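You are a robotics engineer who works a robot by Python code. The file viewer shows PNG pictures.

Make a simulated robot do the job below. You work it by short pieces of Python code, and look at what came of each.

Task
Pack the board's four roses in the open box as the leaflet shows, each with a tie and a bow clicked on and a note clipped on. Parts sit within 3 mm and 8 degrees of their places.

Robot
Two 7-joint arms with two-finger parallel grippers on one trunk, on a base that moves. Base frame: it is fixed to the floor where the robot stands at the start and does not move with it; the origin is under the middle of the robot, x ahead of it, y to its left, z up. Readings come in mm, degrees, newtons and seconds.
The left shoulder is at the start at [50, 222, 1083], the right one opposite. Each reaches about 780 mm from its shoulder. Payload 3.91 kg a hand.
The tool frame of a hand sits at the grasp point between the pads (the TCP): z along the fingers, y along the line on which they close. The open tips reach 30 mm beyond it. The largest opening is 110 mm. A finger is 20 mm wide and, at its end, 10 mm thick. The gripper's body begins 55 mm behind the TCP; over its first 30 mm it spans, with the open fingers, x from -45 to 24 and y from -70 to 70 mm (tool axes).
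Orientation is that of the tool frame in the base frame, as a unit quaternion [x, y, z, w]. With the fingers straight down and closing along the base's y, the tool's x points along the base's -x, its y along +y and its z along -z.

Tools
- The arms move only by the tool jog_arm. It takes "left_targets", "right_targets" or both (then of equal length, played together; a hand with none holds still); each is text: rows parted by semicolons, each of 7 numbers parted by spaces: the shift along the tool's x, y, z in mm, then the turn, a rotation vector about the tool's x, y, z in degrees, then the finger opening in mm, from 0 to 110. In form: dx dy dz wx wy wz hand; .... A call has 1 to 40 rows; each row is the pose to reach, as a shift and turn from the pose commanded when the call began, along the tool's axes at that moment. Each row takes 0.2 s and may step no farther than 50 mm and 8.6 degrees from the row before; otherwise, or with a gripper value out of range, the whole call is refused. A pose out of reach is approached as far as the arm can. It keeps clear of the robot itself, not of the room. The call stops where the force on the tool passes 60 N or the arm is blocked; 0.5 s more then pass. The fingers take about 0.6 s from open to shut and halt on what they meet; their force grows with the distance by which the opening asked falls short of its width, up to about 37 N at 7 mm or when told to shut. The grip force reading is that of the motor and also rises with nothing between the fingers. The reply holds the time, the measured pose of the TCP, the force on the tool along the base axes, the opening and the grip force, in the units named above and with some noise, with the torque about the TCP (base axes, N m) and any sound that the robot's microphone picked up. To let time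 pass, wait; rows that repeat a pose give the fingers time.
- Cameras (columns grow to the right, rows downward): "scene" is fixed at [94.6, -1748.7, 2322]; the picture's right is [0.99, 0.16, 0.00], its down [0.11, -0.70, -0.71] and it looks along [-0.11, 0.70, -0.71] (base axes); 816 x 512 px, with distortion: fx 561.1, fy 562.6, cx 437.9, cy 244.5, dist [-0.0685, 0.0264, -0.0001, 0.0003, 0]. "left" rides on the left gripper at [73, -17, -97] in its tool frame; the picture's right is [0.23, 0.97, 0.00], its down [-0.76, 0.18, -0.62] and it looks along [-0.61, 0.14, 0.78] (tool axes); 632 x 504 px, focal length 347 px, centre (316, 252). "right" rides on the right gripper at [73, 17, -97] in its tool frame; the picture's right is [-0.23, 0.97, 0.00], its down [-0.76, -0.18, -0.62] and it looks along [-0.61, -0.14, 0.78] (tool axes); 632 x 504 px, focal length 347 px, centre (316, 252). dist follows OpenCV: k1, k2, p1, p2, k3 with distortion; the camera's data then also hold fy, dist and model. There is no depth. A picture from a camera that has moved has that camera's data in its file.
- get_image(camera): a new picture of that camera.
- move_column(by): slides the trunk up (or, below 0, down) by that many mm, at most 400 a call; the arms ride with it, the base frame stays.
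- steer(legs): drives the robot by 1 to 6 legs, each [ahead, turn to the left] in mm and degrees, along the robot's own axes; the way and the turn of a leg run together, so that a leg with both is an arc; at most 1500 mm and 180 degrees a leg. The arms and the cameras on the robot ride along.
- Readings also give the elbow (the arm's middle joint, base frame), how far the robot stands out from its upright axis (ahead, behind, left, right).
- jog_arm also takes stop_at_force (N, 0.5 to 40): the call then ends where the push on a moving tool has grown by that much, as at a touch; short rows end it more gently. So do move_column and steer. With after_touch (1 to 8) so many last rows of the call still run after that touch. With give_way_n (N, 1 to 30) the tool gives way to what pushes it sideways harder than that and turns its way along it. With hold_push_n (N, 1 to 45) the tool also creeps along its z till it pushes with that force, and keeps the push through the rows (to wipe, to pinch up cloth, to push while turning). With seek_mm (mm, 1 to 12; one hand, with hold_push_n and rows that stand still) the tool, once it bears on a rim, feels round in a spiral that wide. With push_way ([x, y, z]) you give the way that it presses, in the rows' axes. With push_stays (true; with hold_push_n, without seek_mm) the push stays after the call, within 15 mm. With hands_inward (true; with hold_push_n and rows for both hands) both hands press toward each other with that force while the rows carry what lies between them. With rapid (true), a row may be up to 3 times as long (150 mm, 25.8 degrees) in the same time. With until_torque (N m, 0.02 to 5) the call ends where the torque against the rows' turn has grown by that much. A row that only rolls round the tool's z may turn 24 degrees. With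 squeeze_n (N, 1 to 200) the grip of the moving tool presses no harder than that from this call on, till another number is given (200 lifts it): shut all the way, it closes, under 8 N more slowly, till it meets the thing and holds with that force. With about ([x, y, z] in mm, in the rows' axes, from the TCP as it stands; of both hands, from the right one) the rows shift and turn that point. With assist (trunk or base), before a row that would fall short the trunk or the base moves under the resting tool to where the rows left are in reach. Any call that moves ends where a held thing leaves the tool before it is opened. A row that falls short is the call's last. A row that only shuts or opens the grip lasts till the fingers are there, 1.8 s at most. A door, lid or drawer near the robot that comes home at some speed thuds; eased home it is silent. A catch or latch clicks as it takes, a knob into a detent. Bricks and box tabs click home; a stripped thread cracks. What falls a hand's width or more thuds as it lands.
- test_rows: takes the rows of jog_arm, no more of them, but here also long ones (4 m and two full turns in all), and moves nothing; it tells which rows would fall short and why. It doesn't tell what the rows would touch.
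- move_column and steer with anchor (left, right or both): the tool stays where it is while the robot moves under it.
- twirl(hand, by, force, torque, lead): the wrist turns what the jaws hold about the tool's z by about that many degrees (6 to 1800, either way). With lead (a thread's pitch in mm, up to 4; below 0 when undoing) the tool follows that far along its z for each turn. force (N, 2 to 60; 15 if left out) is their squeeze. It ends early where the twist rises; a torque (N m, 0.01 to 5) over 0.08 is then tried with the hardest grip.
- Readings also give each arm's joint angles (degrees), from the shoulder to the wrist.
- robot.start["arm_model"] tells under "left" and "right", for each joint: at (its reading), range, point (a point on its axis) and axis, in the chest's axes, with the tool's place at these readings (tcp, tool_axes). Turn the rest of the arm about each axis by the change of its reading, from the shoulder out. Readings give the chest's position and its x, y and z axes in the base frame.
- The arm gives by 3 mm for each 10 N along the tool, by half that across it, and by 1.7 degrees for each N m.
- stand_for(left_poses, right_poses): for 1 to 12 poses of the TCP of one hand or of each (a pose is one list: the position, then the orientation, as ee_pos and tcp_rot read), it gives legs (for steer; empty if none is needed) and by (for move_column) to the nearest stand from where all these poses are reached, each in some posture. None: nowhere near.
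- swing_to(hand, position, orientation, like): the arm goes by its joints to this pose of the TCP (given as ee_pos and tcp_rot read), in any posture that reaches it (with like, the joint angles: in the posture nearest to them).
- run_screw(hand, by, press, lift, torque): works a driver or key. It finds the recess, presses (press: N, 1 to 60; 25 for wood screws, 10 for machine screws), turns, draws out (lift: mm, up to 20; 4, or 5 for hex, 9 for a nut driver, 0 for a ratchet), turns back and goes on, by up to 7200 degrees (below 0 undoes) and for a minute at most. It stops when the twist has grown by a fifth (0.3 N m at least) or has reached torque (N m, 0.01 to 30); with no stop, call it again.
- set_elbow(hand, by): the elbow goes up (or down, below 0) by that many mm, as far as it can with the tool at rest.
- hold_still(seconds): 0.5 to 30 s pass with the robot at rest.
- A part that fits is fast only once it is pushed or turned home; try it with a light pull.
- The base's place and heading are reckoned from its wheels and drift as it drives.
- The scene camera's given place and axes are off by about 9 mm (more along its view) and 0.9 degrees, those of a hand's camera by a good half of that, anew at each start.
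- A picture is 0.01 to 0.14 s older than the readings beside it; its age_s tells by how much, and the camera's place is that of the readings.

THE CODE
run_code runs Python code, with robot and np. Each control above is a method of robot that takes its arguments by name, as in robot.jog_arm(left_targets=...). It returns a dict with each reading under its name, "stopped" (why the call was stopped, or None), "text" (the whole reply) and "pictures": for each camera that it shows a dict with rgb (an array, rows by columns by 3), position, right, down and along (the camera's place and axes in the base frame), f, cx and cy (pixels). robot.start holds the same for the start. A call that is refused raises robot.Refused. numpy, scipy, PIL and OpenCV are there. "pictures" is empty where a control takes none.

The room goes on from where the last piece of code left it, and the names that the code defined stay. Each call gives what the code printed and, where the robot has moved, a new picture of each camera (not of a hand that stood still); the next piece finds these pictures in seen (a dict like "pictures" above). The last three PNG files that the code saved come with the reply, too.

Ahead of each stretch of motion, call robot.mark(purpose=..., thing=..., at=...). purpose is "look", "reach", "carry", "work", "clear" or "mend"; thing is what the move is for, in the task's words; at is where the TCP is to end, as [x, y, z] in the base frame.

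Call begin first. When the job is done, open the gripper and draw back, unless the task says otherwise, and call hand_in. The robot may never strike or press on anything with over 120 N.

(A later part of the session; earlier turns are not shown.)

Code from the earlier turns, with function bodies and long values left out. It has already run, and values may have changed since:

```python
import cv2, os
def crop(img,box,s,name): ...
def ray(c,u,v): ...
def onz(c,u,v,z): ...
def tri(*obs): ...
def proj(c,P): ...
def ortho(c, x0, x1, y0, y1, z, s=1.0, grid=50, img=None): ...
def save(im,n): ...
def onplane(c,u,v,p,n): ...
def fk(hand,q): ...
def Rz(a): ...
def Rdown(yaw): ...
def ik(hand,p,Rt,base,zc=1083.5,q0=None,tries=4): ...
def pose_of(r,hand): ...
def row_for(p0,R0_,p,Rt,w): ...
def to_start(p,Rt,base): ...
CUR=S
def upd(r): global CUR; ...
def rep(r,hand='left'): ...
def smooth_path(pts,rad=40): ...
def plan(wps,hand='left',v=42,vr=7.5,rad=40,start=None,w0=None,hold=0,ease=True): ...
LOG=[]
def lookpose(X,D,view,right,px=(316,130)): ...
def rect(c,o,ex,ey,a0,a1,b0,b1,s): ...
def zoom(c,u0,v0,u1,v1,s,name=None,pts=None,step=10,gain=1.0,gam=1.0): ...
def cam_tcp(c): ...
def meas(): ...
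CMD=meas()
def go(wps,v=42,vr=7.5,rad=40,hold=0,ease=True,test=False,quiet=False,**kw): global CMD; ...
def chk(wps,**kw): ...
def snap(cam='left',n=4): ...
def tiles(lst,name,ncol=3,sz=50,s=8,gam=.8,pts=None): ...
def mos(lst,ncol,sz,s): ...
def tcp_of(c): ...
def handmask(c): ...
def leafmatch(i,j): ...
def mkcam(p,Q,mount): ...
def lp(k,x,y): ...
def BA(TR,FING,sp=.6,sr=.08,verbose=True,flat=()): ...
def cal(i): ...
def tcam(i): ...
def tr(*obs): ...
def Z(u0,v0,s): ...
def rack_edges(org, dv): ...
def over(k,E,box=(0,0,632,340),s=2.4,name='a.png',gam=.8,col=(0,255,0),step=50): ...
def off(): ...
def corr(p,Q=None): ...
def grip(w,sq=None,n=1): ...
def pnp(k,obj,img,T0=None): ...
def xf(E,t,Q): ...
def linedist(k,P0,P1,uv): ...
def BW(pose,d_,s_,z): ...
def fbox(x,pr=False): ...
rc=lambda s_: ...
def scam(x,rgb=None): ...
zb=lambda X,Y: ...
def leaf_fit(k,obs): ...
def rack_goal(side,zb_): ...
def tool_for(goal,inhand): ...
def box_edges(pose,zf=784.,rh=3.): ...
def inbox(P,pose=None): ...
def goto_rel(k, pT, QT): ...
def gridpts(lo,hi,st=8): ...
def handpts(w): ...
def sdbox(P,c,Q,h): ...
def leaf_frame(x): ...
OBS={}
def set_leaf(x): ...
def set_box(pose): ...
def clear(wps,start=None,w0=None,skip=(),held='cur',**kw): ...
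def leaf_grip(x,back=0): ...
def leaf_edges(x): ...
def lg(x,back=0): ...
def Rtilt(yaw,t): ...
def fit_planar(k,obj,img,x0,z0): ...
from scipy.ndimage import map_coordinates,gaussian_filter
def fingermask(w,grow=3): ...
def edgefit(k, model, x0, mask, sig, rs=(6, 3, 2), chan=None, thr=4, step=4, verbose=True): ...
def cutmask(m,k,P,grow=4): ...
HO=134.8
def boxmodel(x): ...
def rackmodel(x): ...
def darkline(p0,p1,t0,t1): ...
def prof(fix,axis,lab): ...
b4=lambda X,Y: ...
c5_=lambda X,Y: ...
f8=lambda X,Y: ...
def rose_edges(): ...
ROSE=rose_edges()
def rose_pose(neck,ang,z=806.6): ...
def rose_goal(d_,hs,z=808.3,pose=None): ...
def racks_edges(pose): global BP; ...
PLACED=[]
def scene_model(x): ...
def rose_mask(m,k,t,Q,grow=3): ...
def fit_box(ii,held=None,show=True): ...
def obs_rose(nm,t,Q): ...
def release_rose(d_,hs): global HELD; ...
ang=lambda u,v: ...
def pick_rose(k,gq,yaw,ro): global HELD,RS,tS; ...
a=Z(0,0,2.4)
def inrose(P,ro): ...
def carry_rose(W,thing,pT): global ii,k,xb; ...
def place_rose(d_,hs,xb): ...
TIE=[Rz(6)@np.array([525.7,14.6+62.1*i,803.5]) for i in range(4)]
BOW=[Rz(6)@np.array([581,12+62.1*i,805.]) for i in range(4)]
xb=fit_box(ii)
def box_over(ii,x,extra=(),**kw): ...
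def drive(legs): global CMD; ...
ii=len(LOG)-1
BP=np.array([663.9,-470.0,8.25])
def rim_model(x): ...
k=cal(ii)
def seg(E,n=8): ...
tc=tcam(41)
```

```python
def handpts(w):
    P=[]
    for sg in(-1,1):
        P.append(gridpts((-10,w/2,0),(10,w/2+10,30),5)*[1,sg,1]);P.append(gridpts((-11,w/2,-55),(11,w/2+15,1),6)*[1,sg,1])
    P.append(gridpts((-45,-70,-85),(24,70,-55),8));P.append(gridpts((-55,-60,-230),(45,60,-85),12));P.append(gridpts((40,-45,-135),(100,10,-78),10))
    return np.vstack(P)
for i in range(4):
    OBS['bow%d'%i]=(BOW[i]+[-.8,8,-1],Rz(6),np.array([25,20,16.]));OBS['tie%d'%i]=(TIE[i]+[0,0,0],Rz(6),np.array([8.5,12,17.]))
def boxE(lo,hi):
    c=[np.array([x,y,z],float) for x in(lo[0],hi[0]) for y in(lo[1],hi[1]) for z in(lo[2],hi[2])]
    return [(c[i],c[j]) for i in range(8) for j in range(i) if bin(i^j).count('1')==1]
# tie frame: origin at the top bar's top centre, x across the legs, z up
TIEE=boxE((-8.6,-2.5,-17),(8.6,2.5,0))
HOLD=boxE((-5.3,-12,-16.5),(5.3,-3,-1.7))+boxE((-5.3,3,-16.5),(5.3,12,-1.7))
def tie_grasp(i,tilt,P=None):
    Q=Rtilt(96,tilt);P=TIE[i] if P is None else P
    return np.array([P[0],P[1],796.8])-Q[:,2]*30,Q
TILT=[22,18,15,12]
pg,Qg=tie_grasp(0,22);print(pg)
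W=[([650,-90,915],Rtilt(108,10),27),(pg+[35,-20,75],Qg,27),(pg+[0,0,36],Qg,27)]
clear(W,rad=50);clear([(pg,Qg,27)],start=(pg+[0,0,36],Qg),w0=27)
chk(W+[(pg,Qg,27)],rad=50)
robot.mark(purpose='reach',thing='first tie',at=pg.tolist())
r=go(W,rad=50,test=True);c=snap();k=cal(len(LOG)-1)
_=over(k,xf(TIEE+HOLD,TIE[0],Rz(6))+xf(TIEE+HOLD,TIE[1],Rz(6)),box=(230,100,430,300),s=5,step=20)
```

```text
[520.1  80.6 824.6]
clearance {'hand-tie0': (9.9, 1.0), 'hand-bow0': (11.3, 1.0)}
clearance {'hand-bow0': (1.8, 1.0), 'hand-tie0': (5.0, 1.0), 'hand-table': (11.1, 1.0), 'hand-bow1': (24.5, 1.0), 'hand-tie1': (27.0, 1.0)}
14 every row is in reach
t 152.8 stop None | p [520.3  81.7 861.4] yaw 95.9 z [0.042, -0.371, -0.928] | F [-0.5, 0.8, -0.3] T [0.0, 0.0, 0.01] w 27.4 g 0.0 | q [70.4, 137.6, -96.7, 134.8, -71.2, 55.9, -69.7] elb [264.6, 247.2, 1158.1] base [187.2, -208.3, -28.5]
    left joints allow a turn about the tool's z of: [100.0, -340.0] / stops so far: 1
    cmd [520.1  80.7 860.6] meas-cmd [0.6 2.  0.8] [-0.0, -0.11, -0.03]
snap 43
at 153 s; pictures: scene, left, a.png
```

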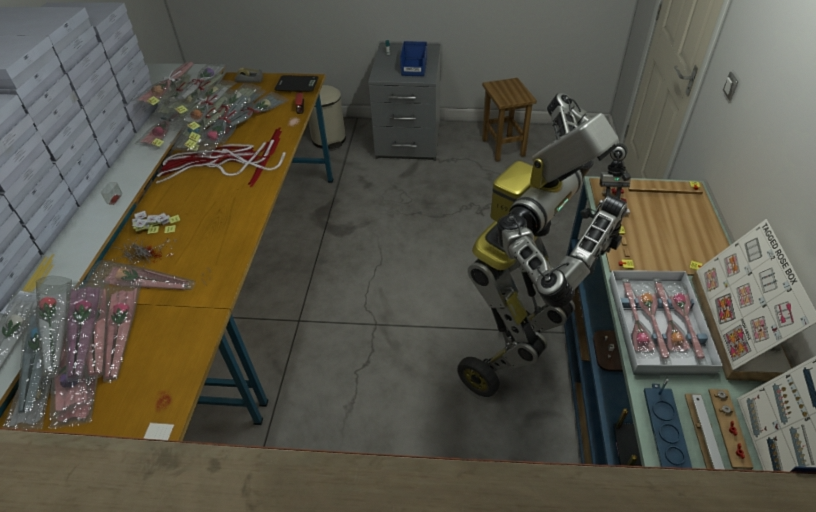

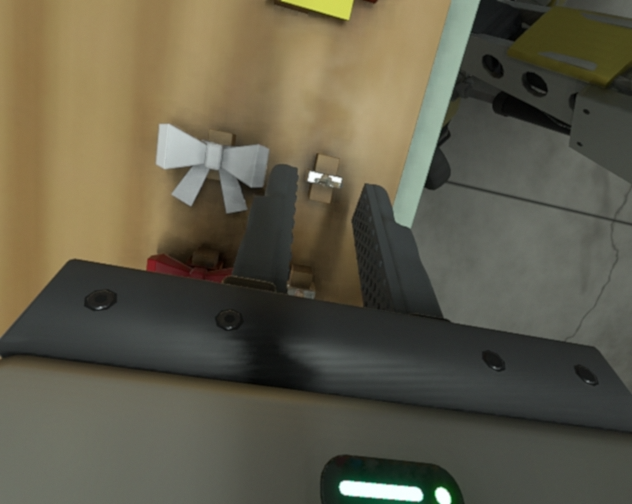

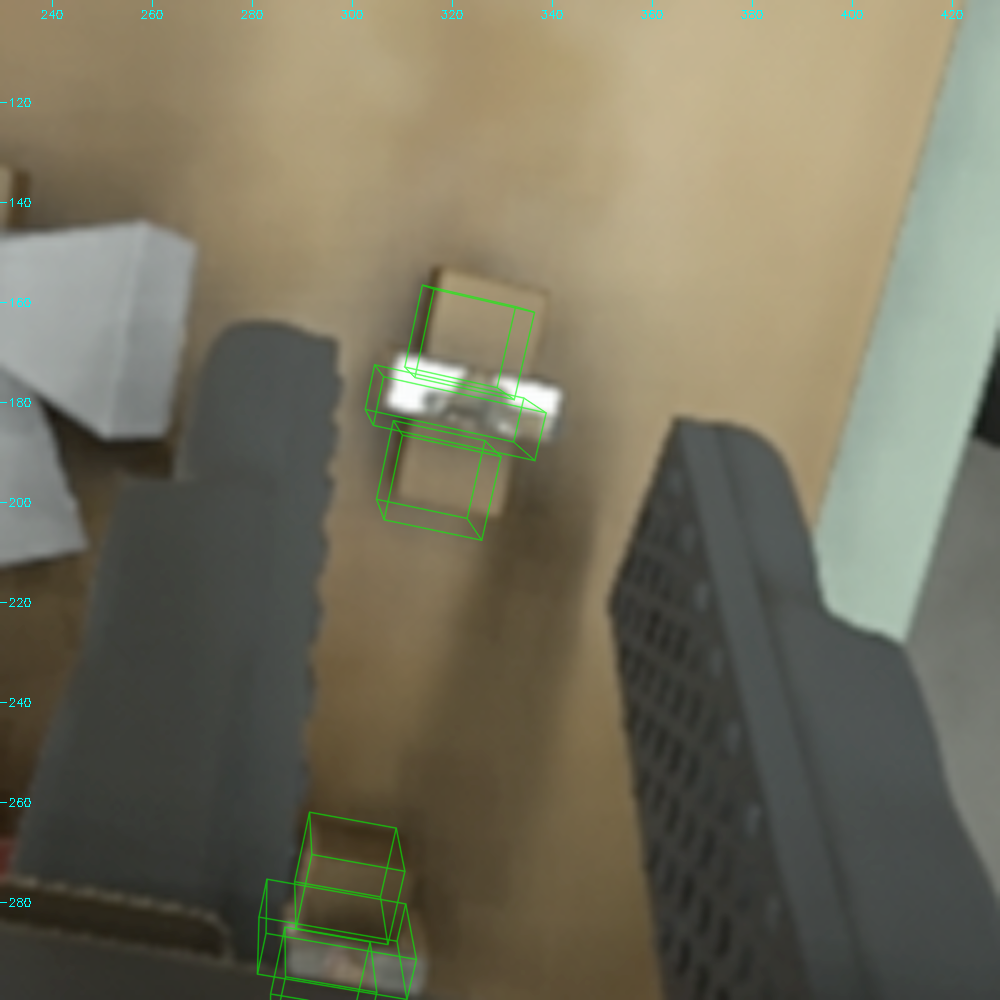

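```python
b=Z(230,100,5)
Pt=np.array([onz(k,*b(*q),803.5) for q in[(398,353),(562,388),(552,440),(387,408)]]);Pb=np.array([onz(k,*b(*q),801.8) for q in[(443,268),(549,291),(500,517),(396,495)]])
print(Pt.mean(0),np.linalg.norm(Pt[1]-Pt[0]),np.linalg.norm(Pt[2]-Pt[1]),ang(Pt[1],Pt[0]),Pb.mean(0),np.linalg.norm(Pb[1]-Pb[0]),np.linalg.norm(Pb[2]-Pb[1]))
def pick_tie(k,P,tilt,sq=18):
    global tT,RT
    pg,Qg=tie_grasp(0,tilt,P);p,Q=goto_rel(k,pg,Qg)
    r=go([(p+[0,0,22],Q,26),(p,Q,25)],v=14,rad=6)
    c0=snap()
    r=grip(0,sq);c=snap();ii=len(LOG)-1
    tT=Qg.T@(np.array([P[0],P[1],803.5])-pg);RT=Qg.T@Rz(6)
    save(np.hstack([over(tcam(j),xf(TIEE+HOLD,tT,RT),box=(270,130,400,260),s=5,step=20,name=None) for j in(ii-1,ii)]),'a.png')
pick_tie(k,Pt.mean(0),22)
```

```text
[520.5  66.9 803.5] 17.26987816311557 5.367265738823911 6.580493371146157 [520.7  66.8 801.8] 11.115102755672703 23.569203757510834
t 154.4 stop None | p [519.1  74.8 824.6] yaw 95.9 z [0.04, -0.372, -0.927] | F [-0.2, -0.1, -0.3] T [-0.02, -0.01, -0.04] w 26.8 g 0.1 | q [70.5, 133.1, -105.0, 133.7, -77.5, 48.8, -67.9] elb [290.3, 252.4, 1150.0] base [187.2, -208.3, -28.5]
    left joints allow a turn about the tool's z of: [100.0, -360.0] / stops so far: 1
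    cmd [518.7  76.  823.8] meas-cmd [-0.1  0.4  1. ] [-0.1, -0.1, -0.05]
snap 44
t 155.2 stop None | p [519.2  75.  824.2] yaw 95.9 z [0.04, -0.372, -0.927] | F [0.3, -0.3, 0.5] T [0.0, -0.03, 0.0] w 17.5 g 18.1 | q [70.5, 133.1, -105.0, 133.7, -77.6, 48.8, -67.9] elb [286.0, 253.9, 1150.7] base [187.2, -208.3, -28.5]
    left joints allow a turn about the tool's z of: [100.0, -360.0] / stops so far: 1
snap 45
at 155 s; pictures: scene, left, a.png
```

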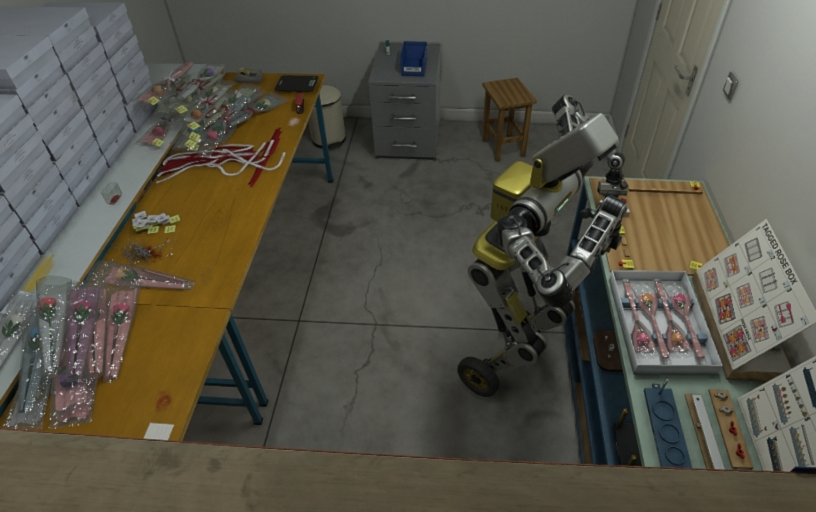

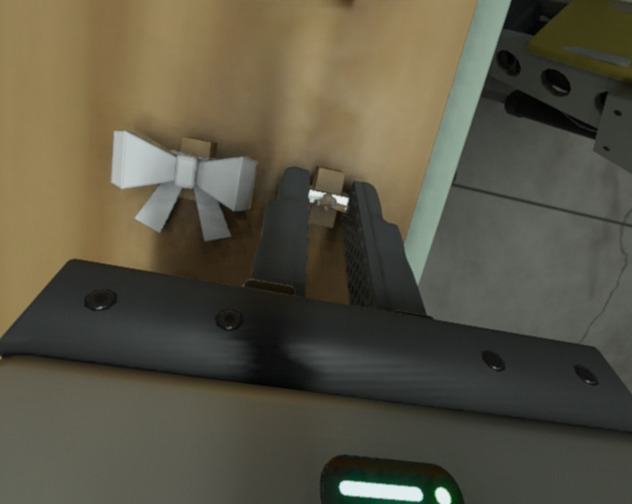

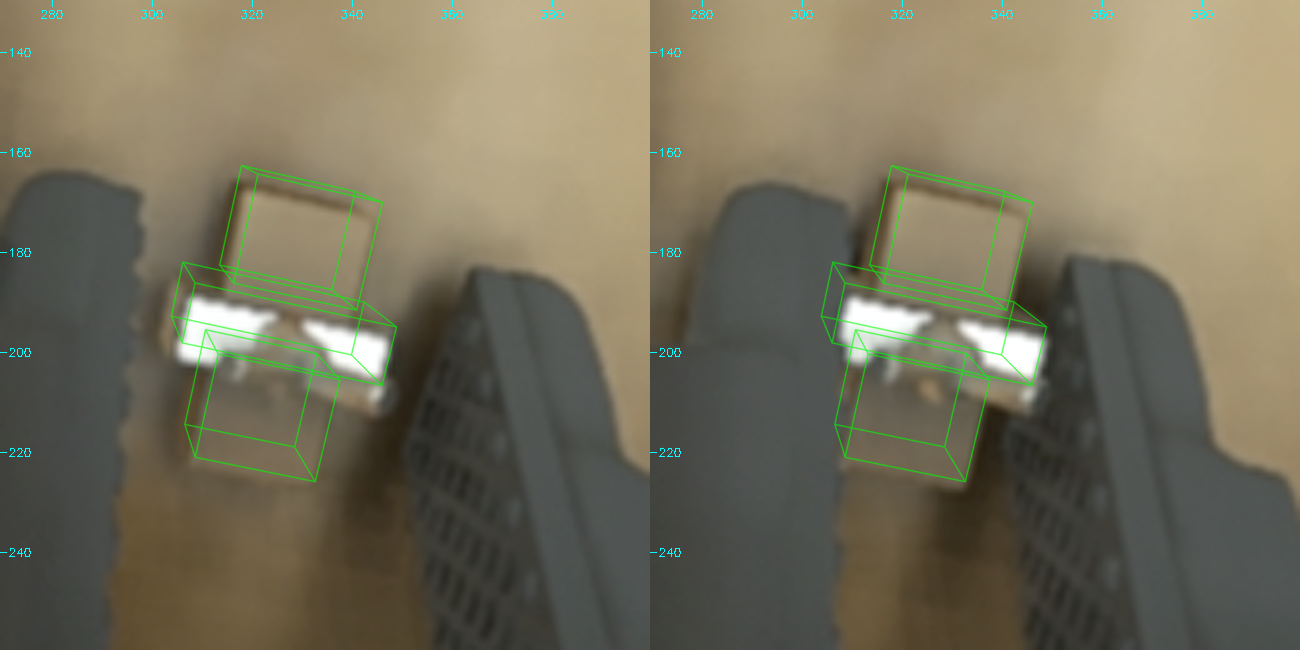

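```python
tT=tT+RT@[0,.8,0];WNOW=17.5
TIEP=gridpts((-8.6,-2.5,-17),(8.6,2.5,16),5)
ROWS=[(87,1),(29,-1),(-29,1),(-87,-1)]
def on_rose(ro,r_,z):
    p=ro[0]+ro[1][:,0]*r_;yaw=np.degrees(np.arctan2(ro[1][1,0],ro[1][0,0]));yaw=(yaw-90+90)%180-90
    return np.array([p[0],p[1],z]),Rz(yaw)
def neck_view(ii,ro,extra=(),box=(230,60,450,300),s=4):
    k=cal(ii);t,Q=ro
    E=xf(boxE((134,-5.65,-5.7),(183,5.65,5.7)),t,Q)+xf([(np.array([147,-12,5.7]),np.array([147,12,5.7]))],t,Q)
    return over(k,E+list(extra),box=box,s=s,step=20)
def carry_small(W,thing,at,skip=()):
    assert clear(W,skip=('table',)+tuple(skip),rad=50)>3
    robot.mark(purpose='carry',thing=thing,at=[float(x) for x in at])
    r=go(W,rad=50,v=42,test=True);c=snap();return len(LOG)-1
HELD=TIEP@RT.T+tT
ro=rose_goal(87,1,810.3);pT,QT=tool_for(on_rose(ro,147,843),(tT,RT));print(pT)
W=[(CMD[0]+[0,0,42],None,None),(CMD[0]+[60,-25,75],None,None),([665,-130,912],QT,None),(pT+[-10,40,40],QT,None),(pT,QT,None)]
chk(W+[(pT-[0,0,28],QT,None)],rad=50)
OBS.pop('tie0')
ii=carry_small(W,'first tie',pT-[0,0,24.5],skip=('bow0',));k=cal(ii)
_=neck_view(ii,ro,xf(xf(TIEE,tT,RT),k['tcp'],k['Rt']))
```

```text
[ 748.8 -449.2  864.1]
19 every row is in reach
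clearance {'load-placed1': (2.8, 0.98), 'hand-placed1': (3.2, 1.0), 'hand-placed3': (7.2, 1.0), 'load-placed3': (9.5, 1.0), 'load-racks': (11.0, 1.0), 'hand-racks': (17.5, 1.0), 'hand-box far': (25.5, 1.0), 'hand-bow1': (33.7, 0.02), 'hand-tie1': (34.9, 0.02)}
Traceback (most recent call last):
  File "code77", line 21, in <module>
    ii=carry_small(W,'first tie',pT-[0,0,24.5],skip=('bow0',));k=cal(ii)
  File "code77", line 13, in carry_small
    assert clear(W,skip=('table',)+tuple(skip),rad=50)>3
           ^^^^^^^^^^^^^^^^^^^^^^^^^^^^^^^^^^^^^^^^^^^^^
AssertionError
at 155 s; pictures: scene
```

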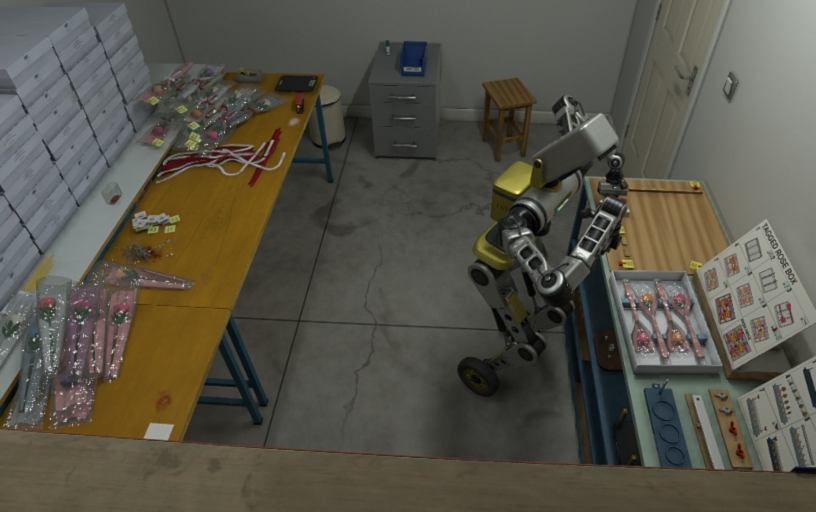

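```python
def obs_rose(nm,t,Q):
    OBS.pop(nm,None)
    for j,(r0,r1,w,h) in enumerate([(0,90,40,20),(90,105,30,19),(105,120,22,14.5),(120,134,14,10),(134,185,5.7,5.7),(185,330,11,6.5)]):OBS[nm+'_%d'%j]=(t+Q[:,0]*(r0+r1)/2,Q,np.array([(r1-r0)/2,w,h]))
for j,(t,Q) in enumerate(PLACED):obs_rose('placed%d'%(j+1),t,Q)
OBS.pop('racks')
for sd in(1,-1):OBS['rack%d'%sd]=(BW(BP,0,75*sd,798),Rz(BP[2]),np.array([131,10,17.]))
set_box(BP)
W=[(CMD[0]+[0,0,42],None,None),(CMD[0]+[60,-25,75],None,None),([665,-130,912],QT,None),(pT+[-6,20,48],QT,None),(pT,QT,None)]
ii=carry_small(W,'first tie',pT-[0,0,24.5],skip=('bow0',));k=cal(ii)
_=neck_view(ii,ro,xf(xf(TIEE,tT,RT),k['tcp'],k['Rt']))
```

```text
clearance {'load-placed1_4': (9.8, 1.0), 'load-placed1_3': (11.5, 1.0), 'hand-placed1_3': (12.7, 1.0), 'hand-placed1_4': (16.6, 1.0), 'hand-placed1_2': (19.6, 1.0), 'load-placed1_2': (22.7, 0.98), 'hand-box far': (26.3, 1.0), 'hand-placed3_2': (26.6, 1.0), 'hand-placed3_3': (31.2, 1.0), 'hand-placed3_1': (31.5, 1.0), 'hand-placed1_1': (31.6, 0.98), 'hand-bow1': (33.7, 0.02), 'load-placed3_2': (34.6, 1.0), 'hand-tie1': (34.9, 0.02), 'load-placed1_1': (34.9, 0.96)}
t 159.2 stop None | p [ 747.7 -449.   864.5] yaw 98.0 z [0.055, -0.373, -0.926] | F [1.5, -0.7, -0.3] T [0.02, -0.02, 0.0] w 17.2 g 17.4 | q [77.9, 15.8, -76.4, 58.7, -100.5, 71.0, -13.2] elb [621.3, -115.0, 1033.2] base [187.2, -208.3, -28.5]
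    left joints allow a turn about the tool's z of: [160.0, -190.0] / stops so far: 1
    cmd [ 748.8 -449.2  864.1] meas-cmd [-0.1  1.   0.4] [-0.09, -0.15, -0.18]
snap 46
at 159 s; pictures: scene, left, a.png
```

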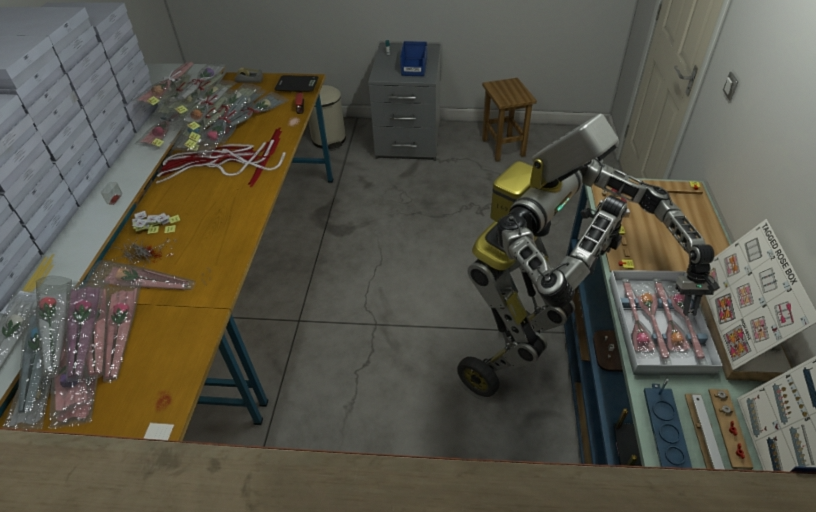

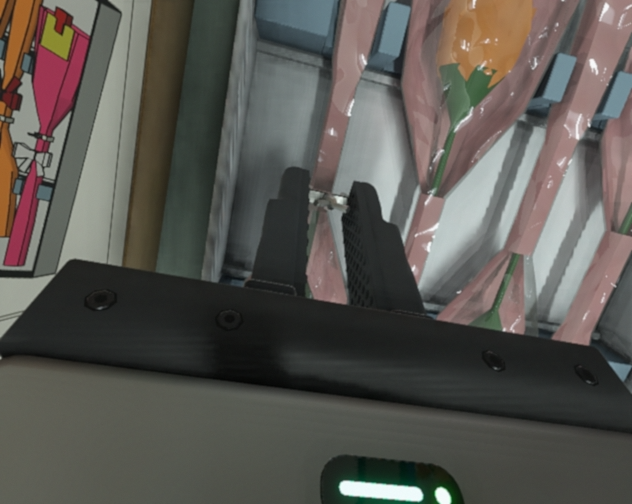

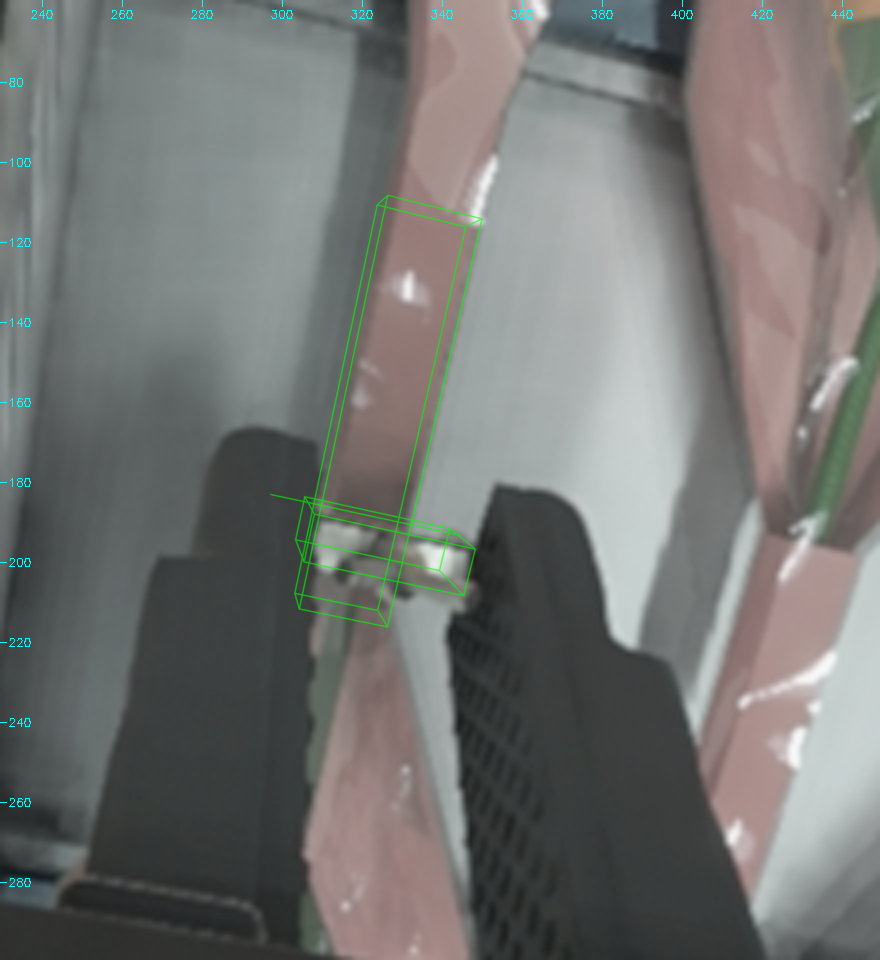

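```python
def fit_neck(ii,ro,held=None,rr=(137,181)):
    k=cal(ii);t,Q=ro;m=fingermask(LOG[ii]['w'],2)
    if held is not None:m=cutmask(m,k,held@k['Rt'].T+k['tcp'],2)
    side=np.sign((k['position']-t)@Q[:,1]);rgb=k['rgb'].astype(float);ch=(rgb[...,0]-rgb[...,1])*3
    def model(x):
        W=lambda r_,y,z:t+Q@np.array([r_,y+x[0]+np.radians(x[1])*(r_-150),z]);hw=5.3+x[2]
        return [(W(rr[0],side*hw,-5.3),W(rr[1],side*hw,-5.3),Q[:,1]*side),(W(rr[0],-side*hw,5.3),W(rr[1],-side*hw,5.3),-Q[:,1]*side)]
    x=edgefit(k,model,[0,0,0],m,np.array([2,.4,.5]),rs=(5,3,2),chan=ch,step=1.,thr=3)
    Qn=Rz(x[1])@Q;return t+Q@[150,x[0],0]-Qn[:,0]*150,Qn
ro1=fit_neck(ii,ro,HELD)
xb=fit_box(ii)
def press(k,goal,inh,z_touch,depth,force,fast=4):
    p,Q=goto_rel(k,*tool_for(goal,inh));print('shift',p-CMD[0])
    z0=CMD[0][2];dz=p[2]-z0
    r=go([([p[0],p[1],z0-4],Q,None),(p+[0,0,-depth],Q,None)],v=fast,rad=1,ease=False,stop_at_force=force)
    c=snap();k_=cal(len(LOG)-1);print('part at',inbox(k_['tcp']+k_['Rt']@inh[0]));return r
r=press(k,on_rose(ro1,147,818.5),(tT,RT),None,0,6,fast=3)
ii=len(LOG)-1;k=cal(ii);_=neck_view(ii,ro1,xf(xf(TIEE,tT,RT),k['tcp'],k['Rt']))
```

```text
edgefit [-0.34, -0.09, -0.33] n {0: 25, 1: 32} med px 0.11
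edgefit [663.86, -471.38, 8.16, 0.06] n {0: 43, 3: 2, 22: 11, 24: 1, 25: 2, 26: 3, 27: 1, 28: 6, 29: 1, 30: 2, 31: 2, 32: 6, 36: 6} med px 0.16
shift [ -0.2  -1.1 -24.9]
t 161.2 stop None | p [ 750.1 -450.1  840.4] yaw 98.1 z [0.054, -0.375, -0.926] | F [0.0, 1.6, 2.1] T [0.01, -0.01, 0.0] w 17.2 g 17.8 | q [75.8, 15.1, -77.0, 57.0, -101.2, 68.5, -14.3] elb [615.1, -115.6, 1020.9] base [187.2, -208.3, -28.5]
    left joints allow a turn about the tool's z of: [150.0, -190.0] / heard: snap / stops so far: 1
    cmd [ 748.6 -450.2  839.3] meas-cmd [0.  1.1 1.2] [-0.27, -0.16, -0.18]
snap 47
part at [ 86.8  -2.  819.4]
at 161 s; pictures: scene, left, a.png
```

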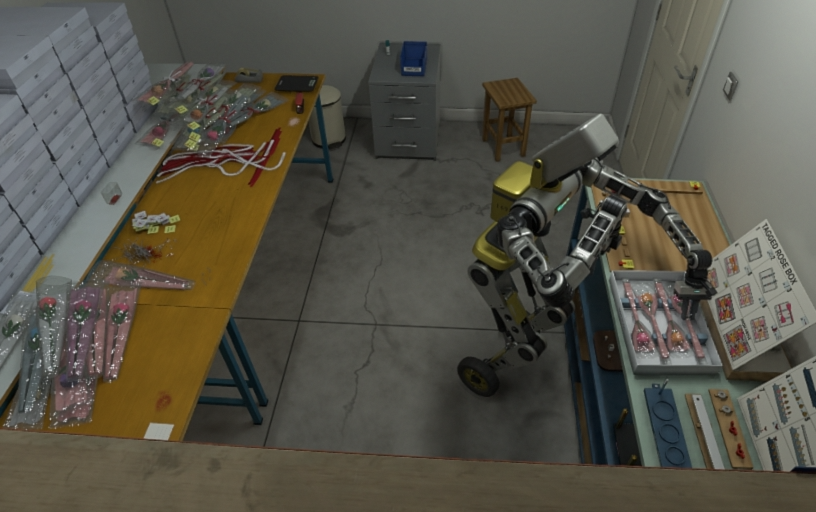

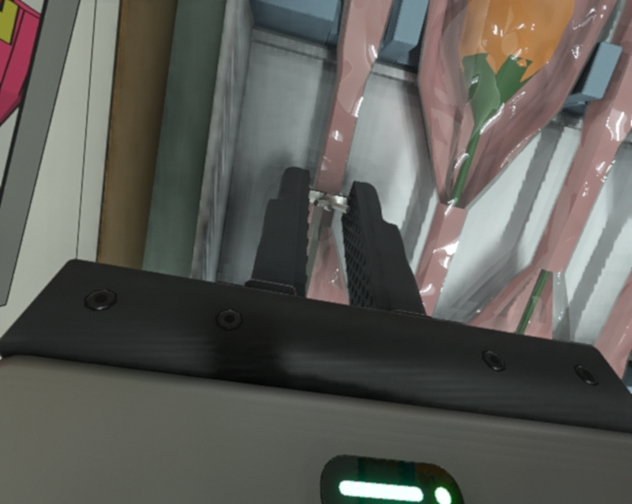

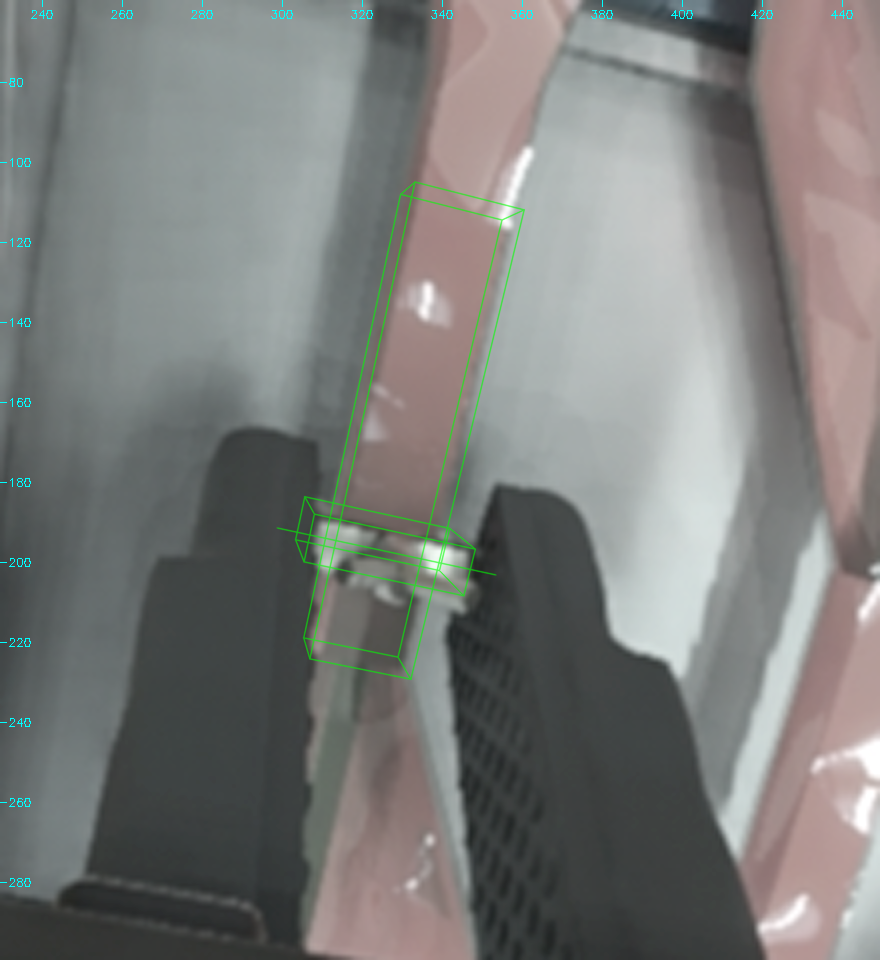

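```python
def flow(i,j,box):
    u0,v0,u1,v1=box;f=lambda n:np.float32(LOG[n]['rgb'][v0:v1,u0:u1].astype(float)@[1,-1,0]+LOG[n]['rgb'][v0:v1,u0:u1].mean(2)*.15)
    (dx,dy),resp=cv2.phaseCorrelate(f(i),f(j),cv2.createHanningWindow((u1-u0,v1-v0),cv2.CV_32F));return round(dx,2),round(dy,2)
def pull_check(h=4):
    i0=len(LOG)-1;p0=CMD[0].copy()
    robot.mark(purpose='work',thing='light pull on the clip',at=p0.tolist())
    r=go([(p0+[0,0,h],None,None)],v=2,ease=False);c=snap();i1=len(LOG)-1
    save(np.hstack([zoom(LOG[j],280,0,480,310,3,step=20) for j in(i0,i1)]),'a.png')
    r=go([(p0+[0,0,.6],None,None)],v=2,ease=False)
pull_check()
```

```text
t 161.9 stop None | p [ 748.5 -449.6  843. ] yaw 98.1 z [0.056, -0.373, -0.926] | F [-0.1, -0.2, 0.1] T [0.0, 0.01, 0.01] w 17.2 g 17.9 | q [76.1, 15.2, -77.0, 57.2, -101.1, 68.9, -14.1] elb [615.0, -116.3, 1023.4] base [187.2, -208.3, -28.5]
    left joints allow a turn about the tool's z of: [150.0, -190.0] / stops so far: 1
    cmd [ 748.6 -450.2  843.3] meas-cmd [-0.5  0.6 -0.3] [-0.25, -0.21, -0.21]
snap 48
t 162.6 stop None | p [ 749.  -450.1  841.1] yaw 98.1 z [0.056, -0.373, -0.926] | F [1.3, -0.7, 0.4] T [0.04, 0.01, -0.03] w 17.2 g 17.3 | q [75.8, 15.1, -77.1, 56.9, -101.2, 68.5, -14.3] elb [612.4, -116.5, 1022.4] base [187.2, -208.3, -28.5]
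    left joints allow a turn about the tool's z of: [150.0, -190.0] / stops so far: 1
    cmd [ 748.6 -450.2  839.9] meas-cmd [-0.3  1.   0.6] [-0.22, -0.15, -0.17]
at 163 s; pictures: scene, a.png
```

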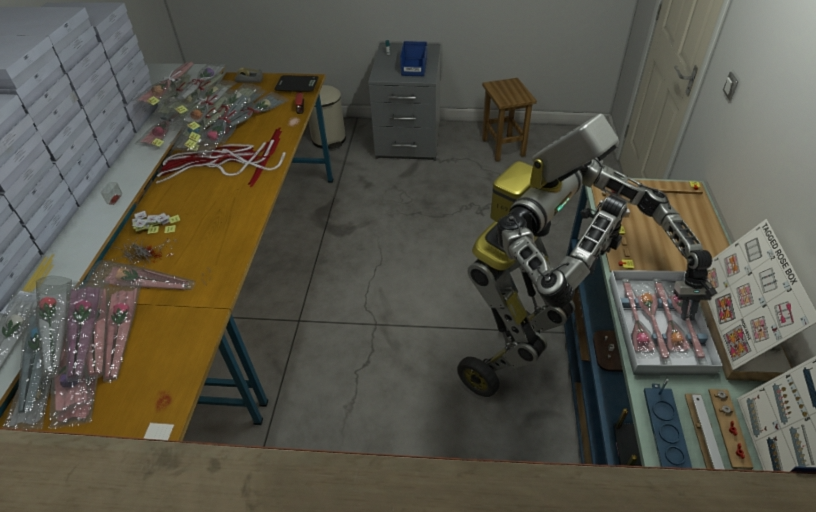

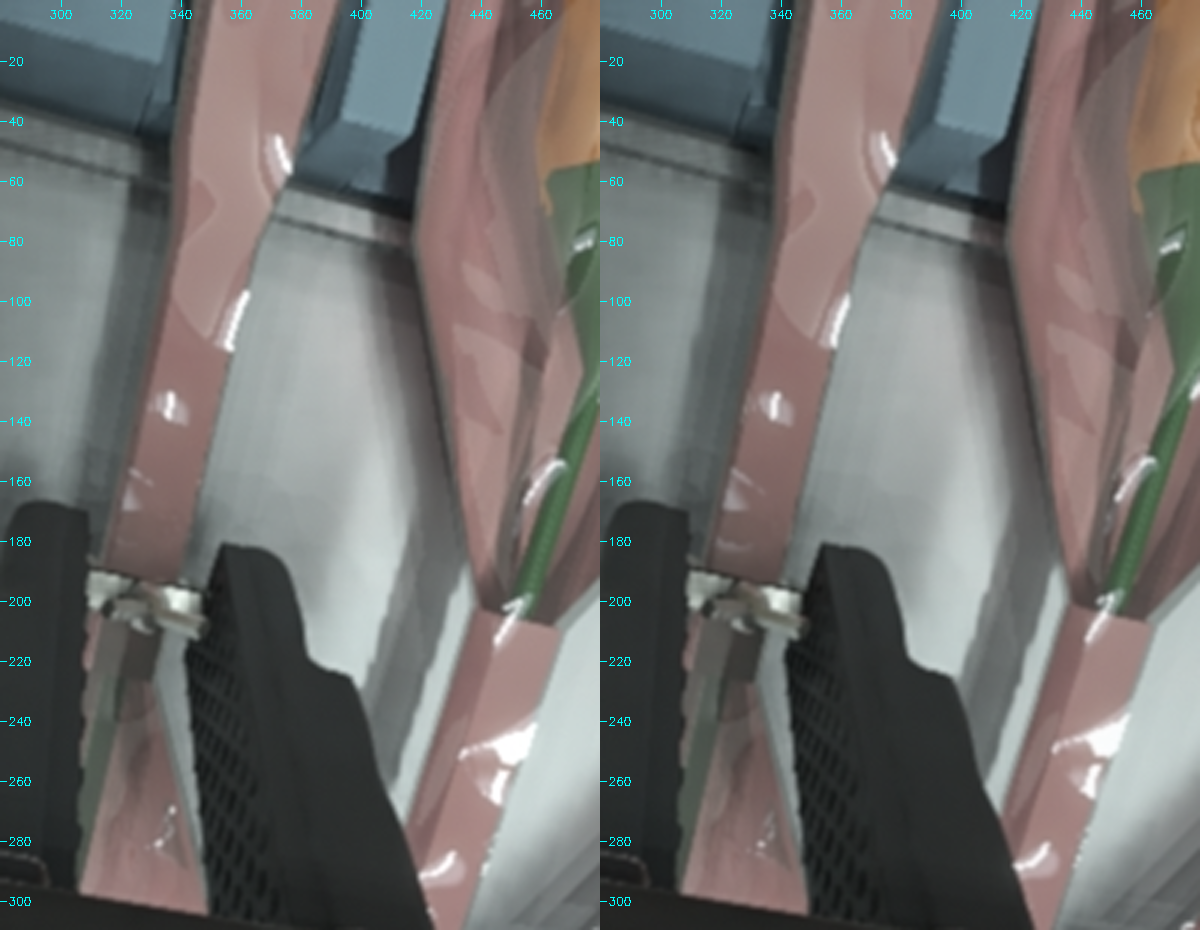

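```python
TIE=[np.array([520.6-6.7*i,66.9+63.8*i,803.5]) for i in range(4)]
def to_tie(i,thing):
    global k,HELD
    robot.mark(purpose='clear',thing='tie',at=(CMD[0]+[0,0,50]).tolist())
    r=grip(27);HELD=None
    pg,Qg=tie_grasp(i,TILT[i])
    W=[(CMD[0]+[0,0,35],None,27),(CMD[0]+[-8,40,75],None,27),([665,-110,912],Qg,27),(pg+[50,-25,75],Qg,27),(pg+[0,0,36],Qg,27)]
    clear(W,rad=50,skip=('table',))
    robot.mark(purpose='reach',thing=thing,at=pg.tolist())
    r=go(W,rad=50,test=True);c=snap();k=cal(len(LOG)-1)
    P=fit_tie(len(LOG)-1,TIE[i])
    _=over(k,xf(TIEE+HOLD,P,Rz(6)),box=(260,120,400,260),s=5,step=20)
    return P
def fit_tie(ii,P):
    # the two wooden blocks' top faces and the bright bar
    k=cal(ii);m=fingermask(LOG[ii]['w'],2);ex,ey=Rz(6.2)[:,0],Rz(6.2)[:,1]
    def model(x):
        W=lambda a_,b_,z:np.array([P[0]+x[0],P[1]+x[1],z])+ex*a_+ey*b_
        return [(W(-4.5,-11.8,801.8),W(4.5,-11.8,801.8),None),(W(5.5,-11,801.8),W(5.5,-4,801.8),None),(W(-5.5,-11,801.8),W(-5.5,-4,801.8),None),
                (W(8.65,-2,803.5),W(8.65,2,803.5),None),(W(-8.65,-2,803.5),W(-8.65,2,803.5),None),(W(-8,-2.65,803.5),W(-4,-2.65,803.5),None),(W(4,-2.65,803.5),W(8,-2.65,803.5),None)]
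    # coarse: match the least saturated patch
    rgb=k['rgb'].astype(float);sat=(rgb[...,0]-rgb[...,2])/(rgb.mean(2)+20);best=None
    G=np.array([[a_,b_,0] for a_ in np.arange(-8,8.1,1) for b_ in(-2,-1,0,1,2)]);G2=np.array([[a_,b_,0] for a_ in np.arange(-11,11.1,1) for b_ in(-5,-4,4,5)]+[[a_,b_,0] for a_ in(-11,-10,10,11) for b_ in range(-3,4)])
    for dx in np.arange(-5,5.1,.5):
        for dy in np.arange(-6,6.1,.5):
            f=lambda G:map_coordinates(sat,proj(k,G@Rz(6.2).T+P+[dx,dy,0])[:,::-1].T,order=1).mean()
            v=f(G)-f(G2)
            if best is None or v<best[0]:best=(v,dx,dy)
    print('coarse',np.round(best,2).tolist())
    x=edgefit(k,model,best[1:],m,np.array([1,1.]),rs=(2,1.5),step=.6,thr=3)
    return P+[x[0],x[1],0]
print(fit_tie(43,np.array([521.3,69.5,803.5])))
P=to_tie(1,'second tie');print(P)
```

```text
coarse [-0.21, -1.0, -2.5]
edgefit [-0.57, -2.25] n {0: 14, 1: 11, 2: 11, 3: 6, 4: 6, 5: 6, 6: 6} med px 0.25
[520.7  67.2 803.5]
t 163.2 stop None | p [ 748.9 -450.1  841.1] yaw 98.2 z [0.054, -0.369, -0.928] | F [0.2, -0.1, -0.4] T [0.03, -0.02, 0.01] w 27.6 g 0.2 | q [75.8, 15.1, -77.1, 56.9, -101.2, 68.6, -14.3] elb [612.4, -116.5, 1022.4] base [187.2, -208.3, -28.5]
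    left joints allow a turn about the tool's z of: [150.0, -190.0] / stops so far: 1
clearance {'hand-placed1_3': (5.1, 0.02), 'hand-placed1_4': (8.5, 0.02), 'hand-tie1': (10.1, 1.0), 'hand-bow1': (12.5, 1.0), 'hand-placed1_2': (16.0, 0.02), 'hand-placed3_2': (17.5, 0.02), 'hand-box far': (21.0, 0.02), 'hand-placed3_3': (21.3, 0.02), 'hand-placed3_1': (27.4, 0.02), 'hand-placed1_1': (28.1, 0.02), 'hand-placed3_4': (29.0, 0.02), 'hand-placed1_5': (29.4, 0.02), 'hand-bow0': (31.2, 0.98)}
t 167.4 stop None | p [513.  138.6 862.2] yaw 96.0 z [0.031, -0.305, -0.952] | F [0.3, 0.7, 0.2] T [0.02, -0.05, -0.03] w 27.6 g 0.1 | q [72.9, 142.2, -97.4, 128.2, -71.2, 62.8, -78.6] elb [245.1, 239.8, 1155.8] base [187.2, -208.3, -28.5]
    left joints allow a turn about the tool's z of: [100.0, -350.0] / stops so far: 1
    cmd [512.9 139.9 861.3] meas-cmd [-1.1 -0.   0.7] [0.06, 0.08, 0.01]
snap 49
coarse [-0.25, -1.5, -0.5]
edgefit [-0.92, -0.21] n {0: 15, 1: 11, 2: 11, 3: 6, 4: 6, 5: 6, 6: 6} med px 0.12
[513.  130.5 803.5]
at 167 s; pictures: scene, left, a.png
```

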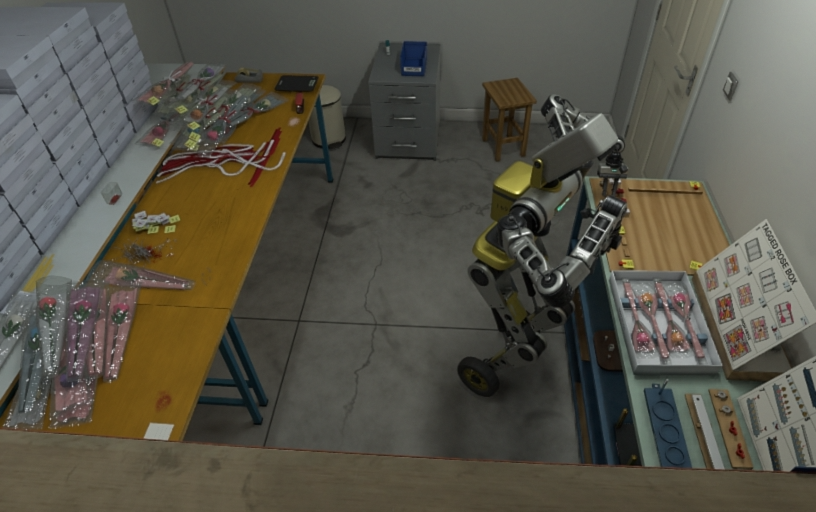

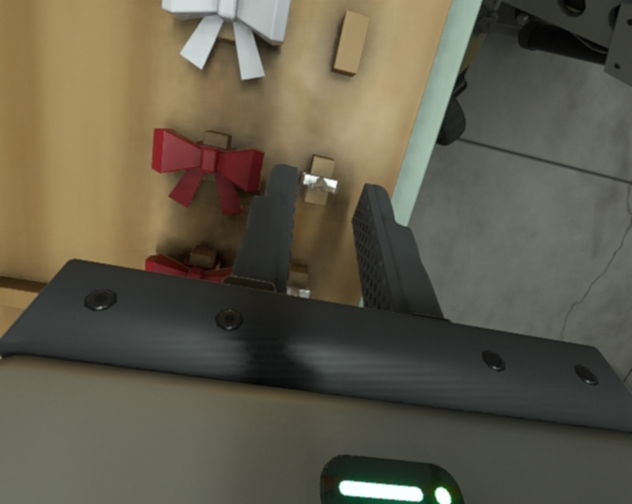

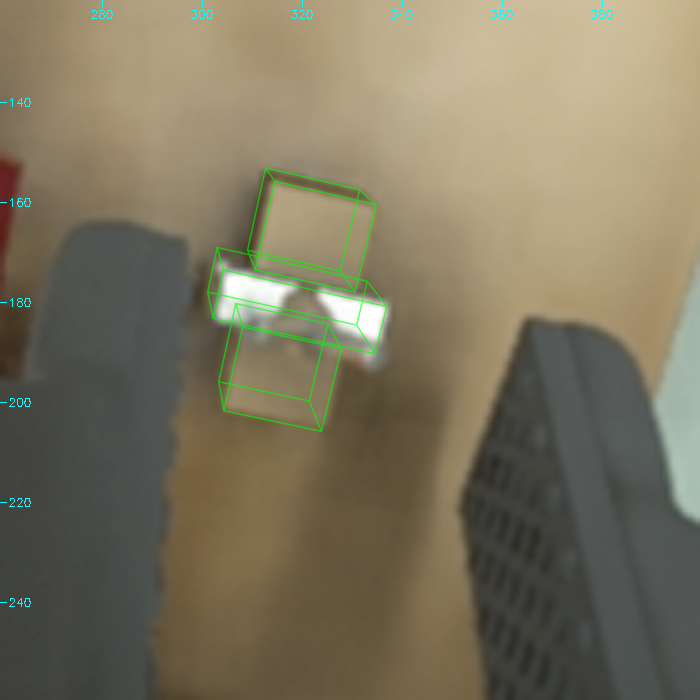

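```python
def pick_tie(k,P,tilt,sq=18):
    global tT,RT,HELD
    pg,Qg=tie_grasp(0,tilt,P);p,Q=goto_rel(k,pg,Qg)
    r=go([(p+[0,0,22],Q,26),(p,Q,26)],v=14,rad=6,quiet=True)
    c0=snap();i0=len(LOG)-1;k0=cal(i0);P1=fit_tie(i0,P)
    r=grip(0,sq);assert 16<r['left_width']<18.5
    tT=Qg.T@(P1-k0['tcp']);print('in hand',tT);tT[1]=0;RT=Qg.T@Rz(6);HELD=TIEP@RT.T+tT
def carry_tie(i,thing):
    global ro1,k,ii
    ro=rose_goal(*ROWS[i],810.3);pT,QT=tool_for(on_rose(ro,147,843),(tT,RT));OBS.pop('tie%d'%i,None)
    W=[(CMD[0]+[0,0,42],None,None),(CMD[0]+[55,-35,75],None,None),([660,-110,912],QT,None),(pT+[0,20,48],QT,None),(pT,QT,None)]
    ii=carry_small(W,thing,pT-[0,0,24.5],skip=('bow%d'%i,));k=cal(ii)
    ro1=fit_neck(ii,ro,HELD)
    _=neck_view(ii,ro1,xf(xf(TIEE,tT,RT),k['tcp'],k['Rt']),box=(260,100,420,280),s=4)
_clear=clear
def clear(*a_,**kw):
    import io,contextlib
    f=io.StringIO()
    with contextlib.redirect_stdout(f):v=_clear(*a_,**kw)
    print(f.getvalue()[:200].strip());return v
pick_tie(k,P,TILT[1]);carry_tie(1,'second tie')
```

```text
cmd [513.2 139.7 824.6] meas-cmd [0.5 0.5 1.4] [0.18, 0.29, -0.01]
snap 50
coarse [-0.23, 0.5, 0.5]
edgefit [0.7, 0.5] n {0: 15, 1: 11, 2: 11, 3: 6, 4: 6, 5: 6, 6: 6} med px 0.29
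t 169.5 stop None | p [512.9 138.7 826. ] yaw 96.0 z [0.031, -0.305, -0.952] | F [-0.5, 0.4, 1.5] T [-0.03, 0.02, 0.0] w 17.7 g 17.2 | q [74.0, 138.9, -104.8, 126.4, -75.5, 57.4, -78.5] elb [256.9, 248.1, 1140.9] base [187.2, -208.3, -28.5]
    left joints allow a turn about the tool's z of: [90.0, -360.0] / stops so far: 1
in hand [ 1.8  0.9 24.3]
clearance {'load-placed3_4': (9.8, 1.0), 'load-placed3_3': (11.9, 1.0), 'hand-placed3_4': (17.9, 1.0), 'hand-placed3_3': (19.8, 1.0), 'hand-placed3_2': (23.1, 1.0), 'hand-placed1_2': (23.3, 1.0), 'han
t 173.8 stop None | p [ 690.5 -454.3  864.9] yaw 98.3 z [0.047, -0.305, -0.951] | F [0.1, -0.1, -0.4] T [-0.02, 0.0, -0.03] w 17.5 g 16.9 | q [77.2, 15.8, -77.2, 70.6, -104.7, 76.6, -0.5] elb [617.6, -116.2, 1028.5] base [187.2, -208.3, -28.5]
    left joints allow a turn about the tool's z of: [170.0, -200.0] / stops so far: 1
    cmd [ 691.  -454.7  865.5] meas-cmd [-0.8  1.  -0.5] [0.01, -0.17, 0.07]
snap 51
edgefit [-0.1, 0.15, -0.24] n {0: 5, 1: 28} med px 0.09
at 174 s; pictures: scene, left, a.png
```

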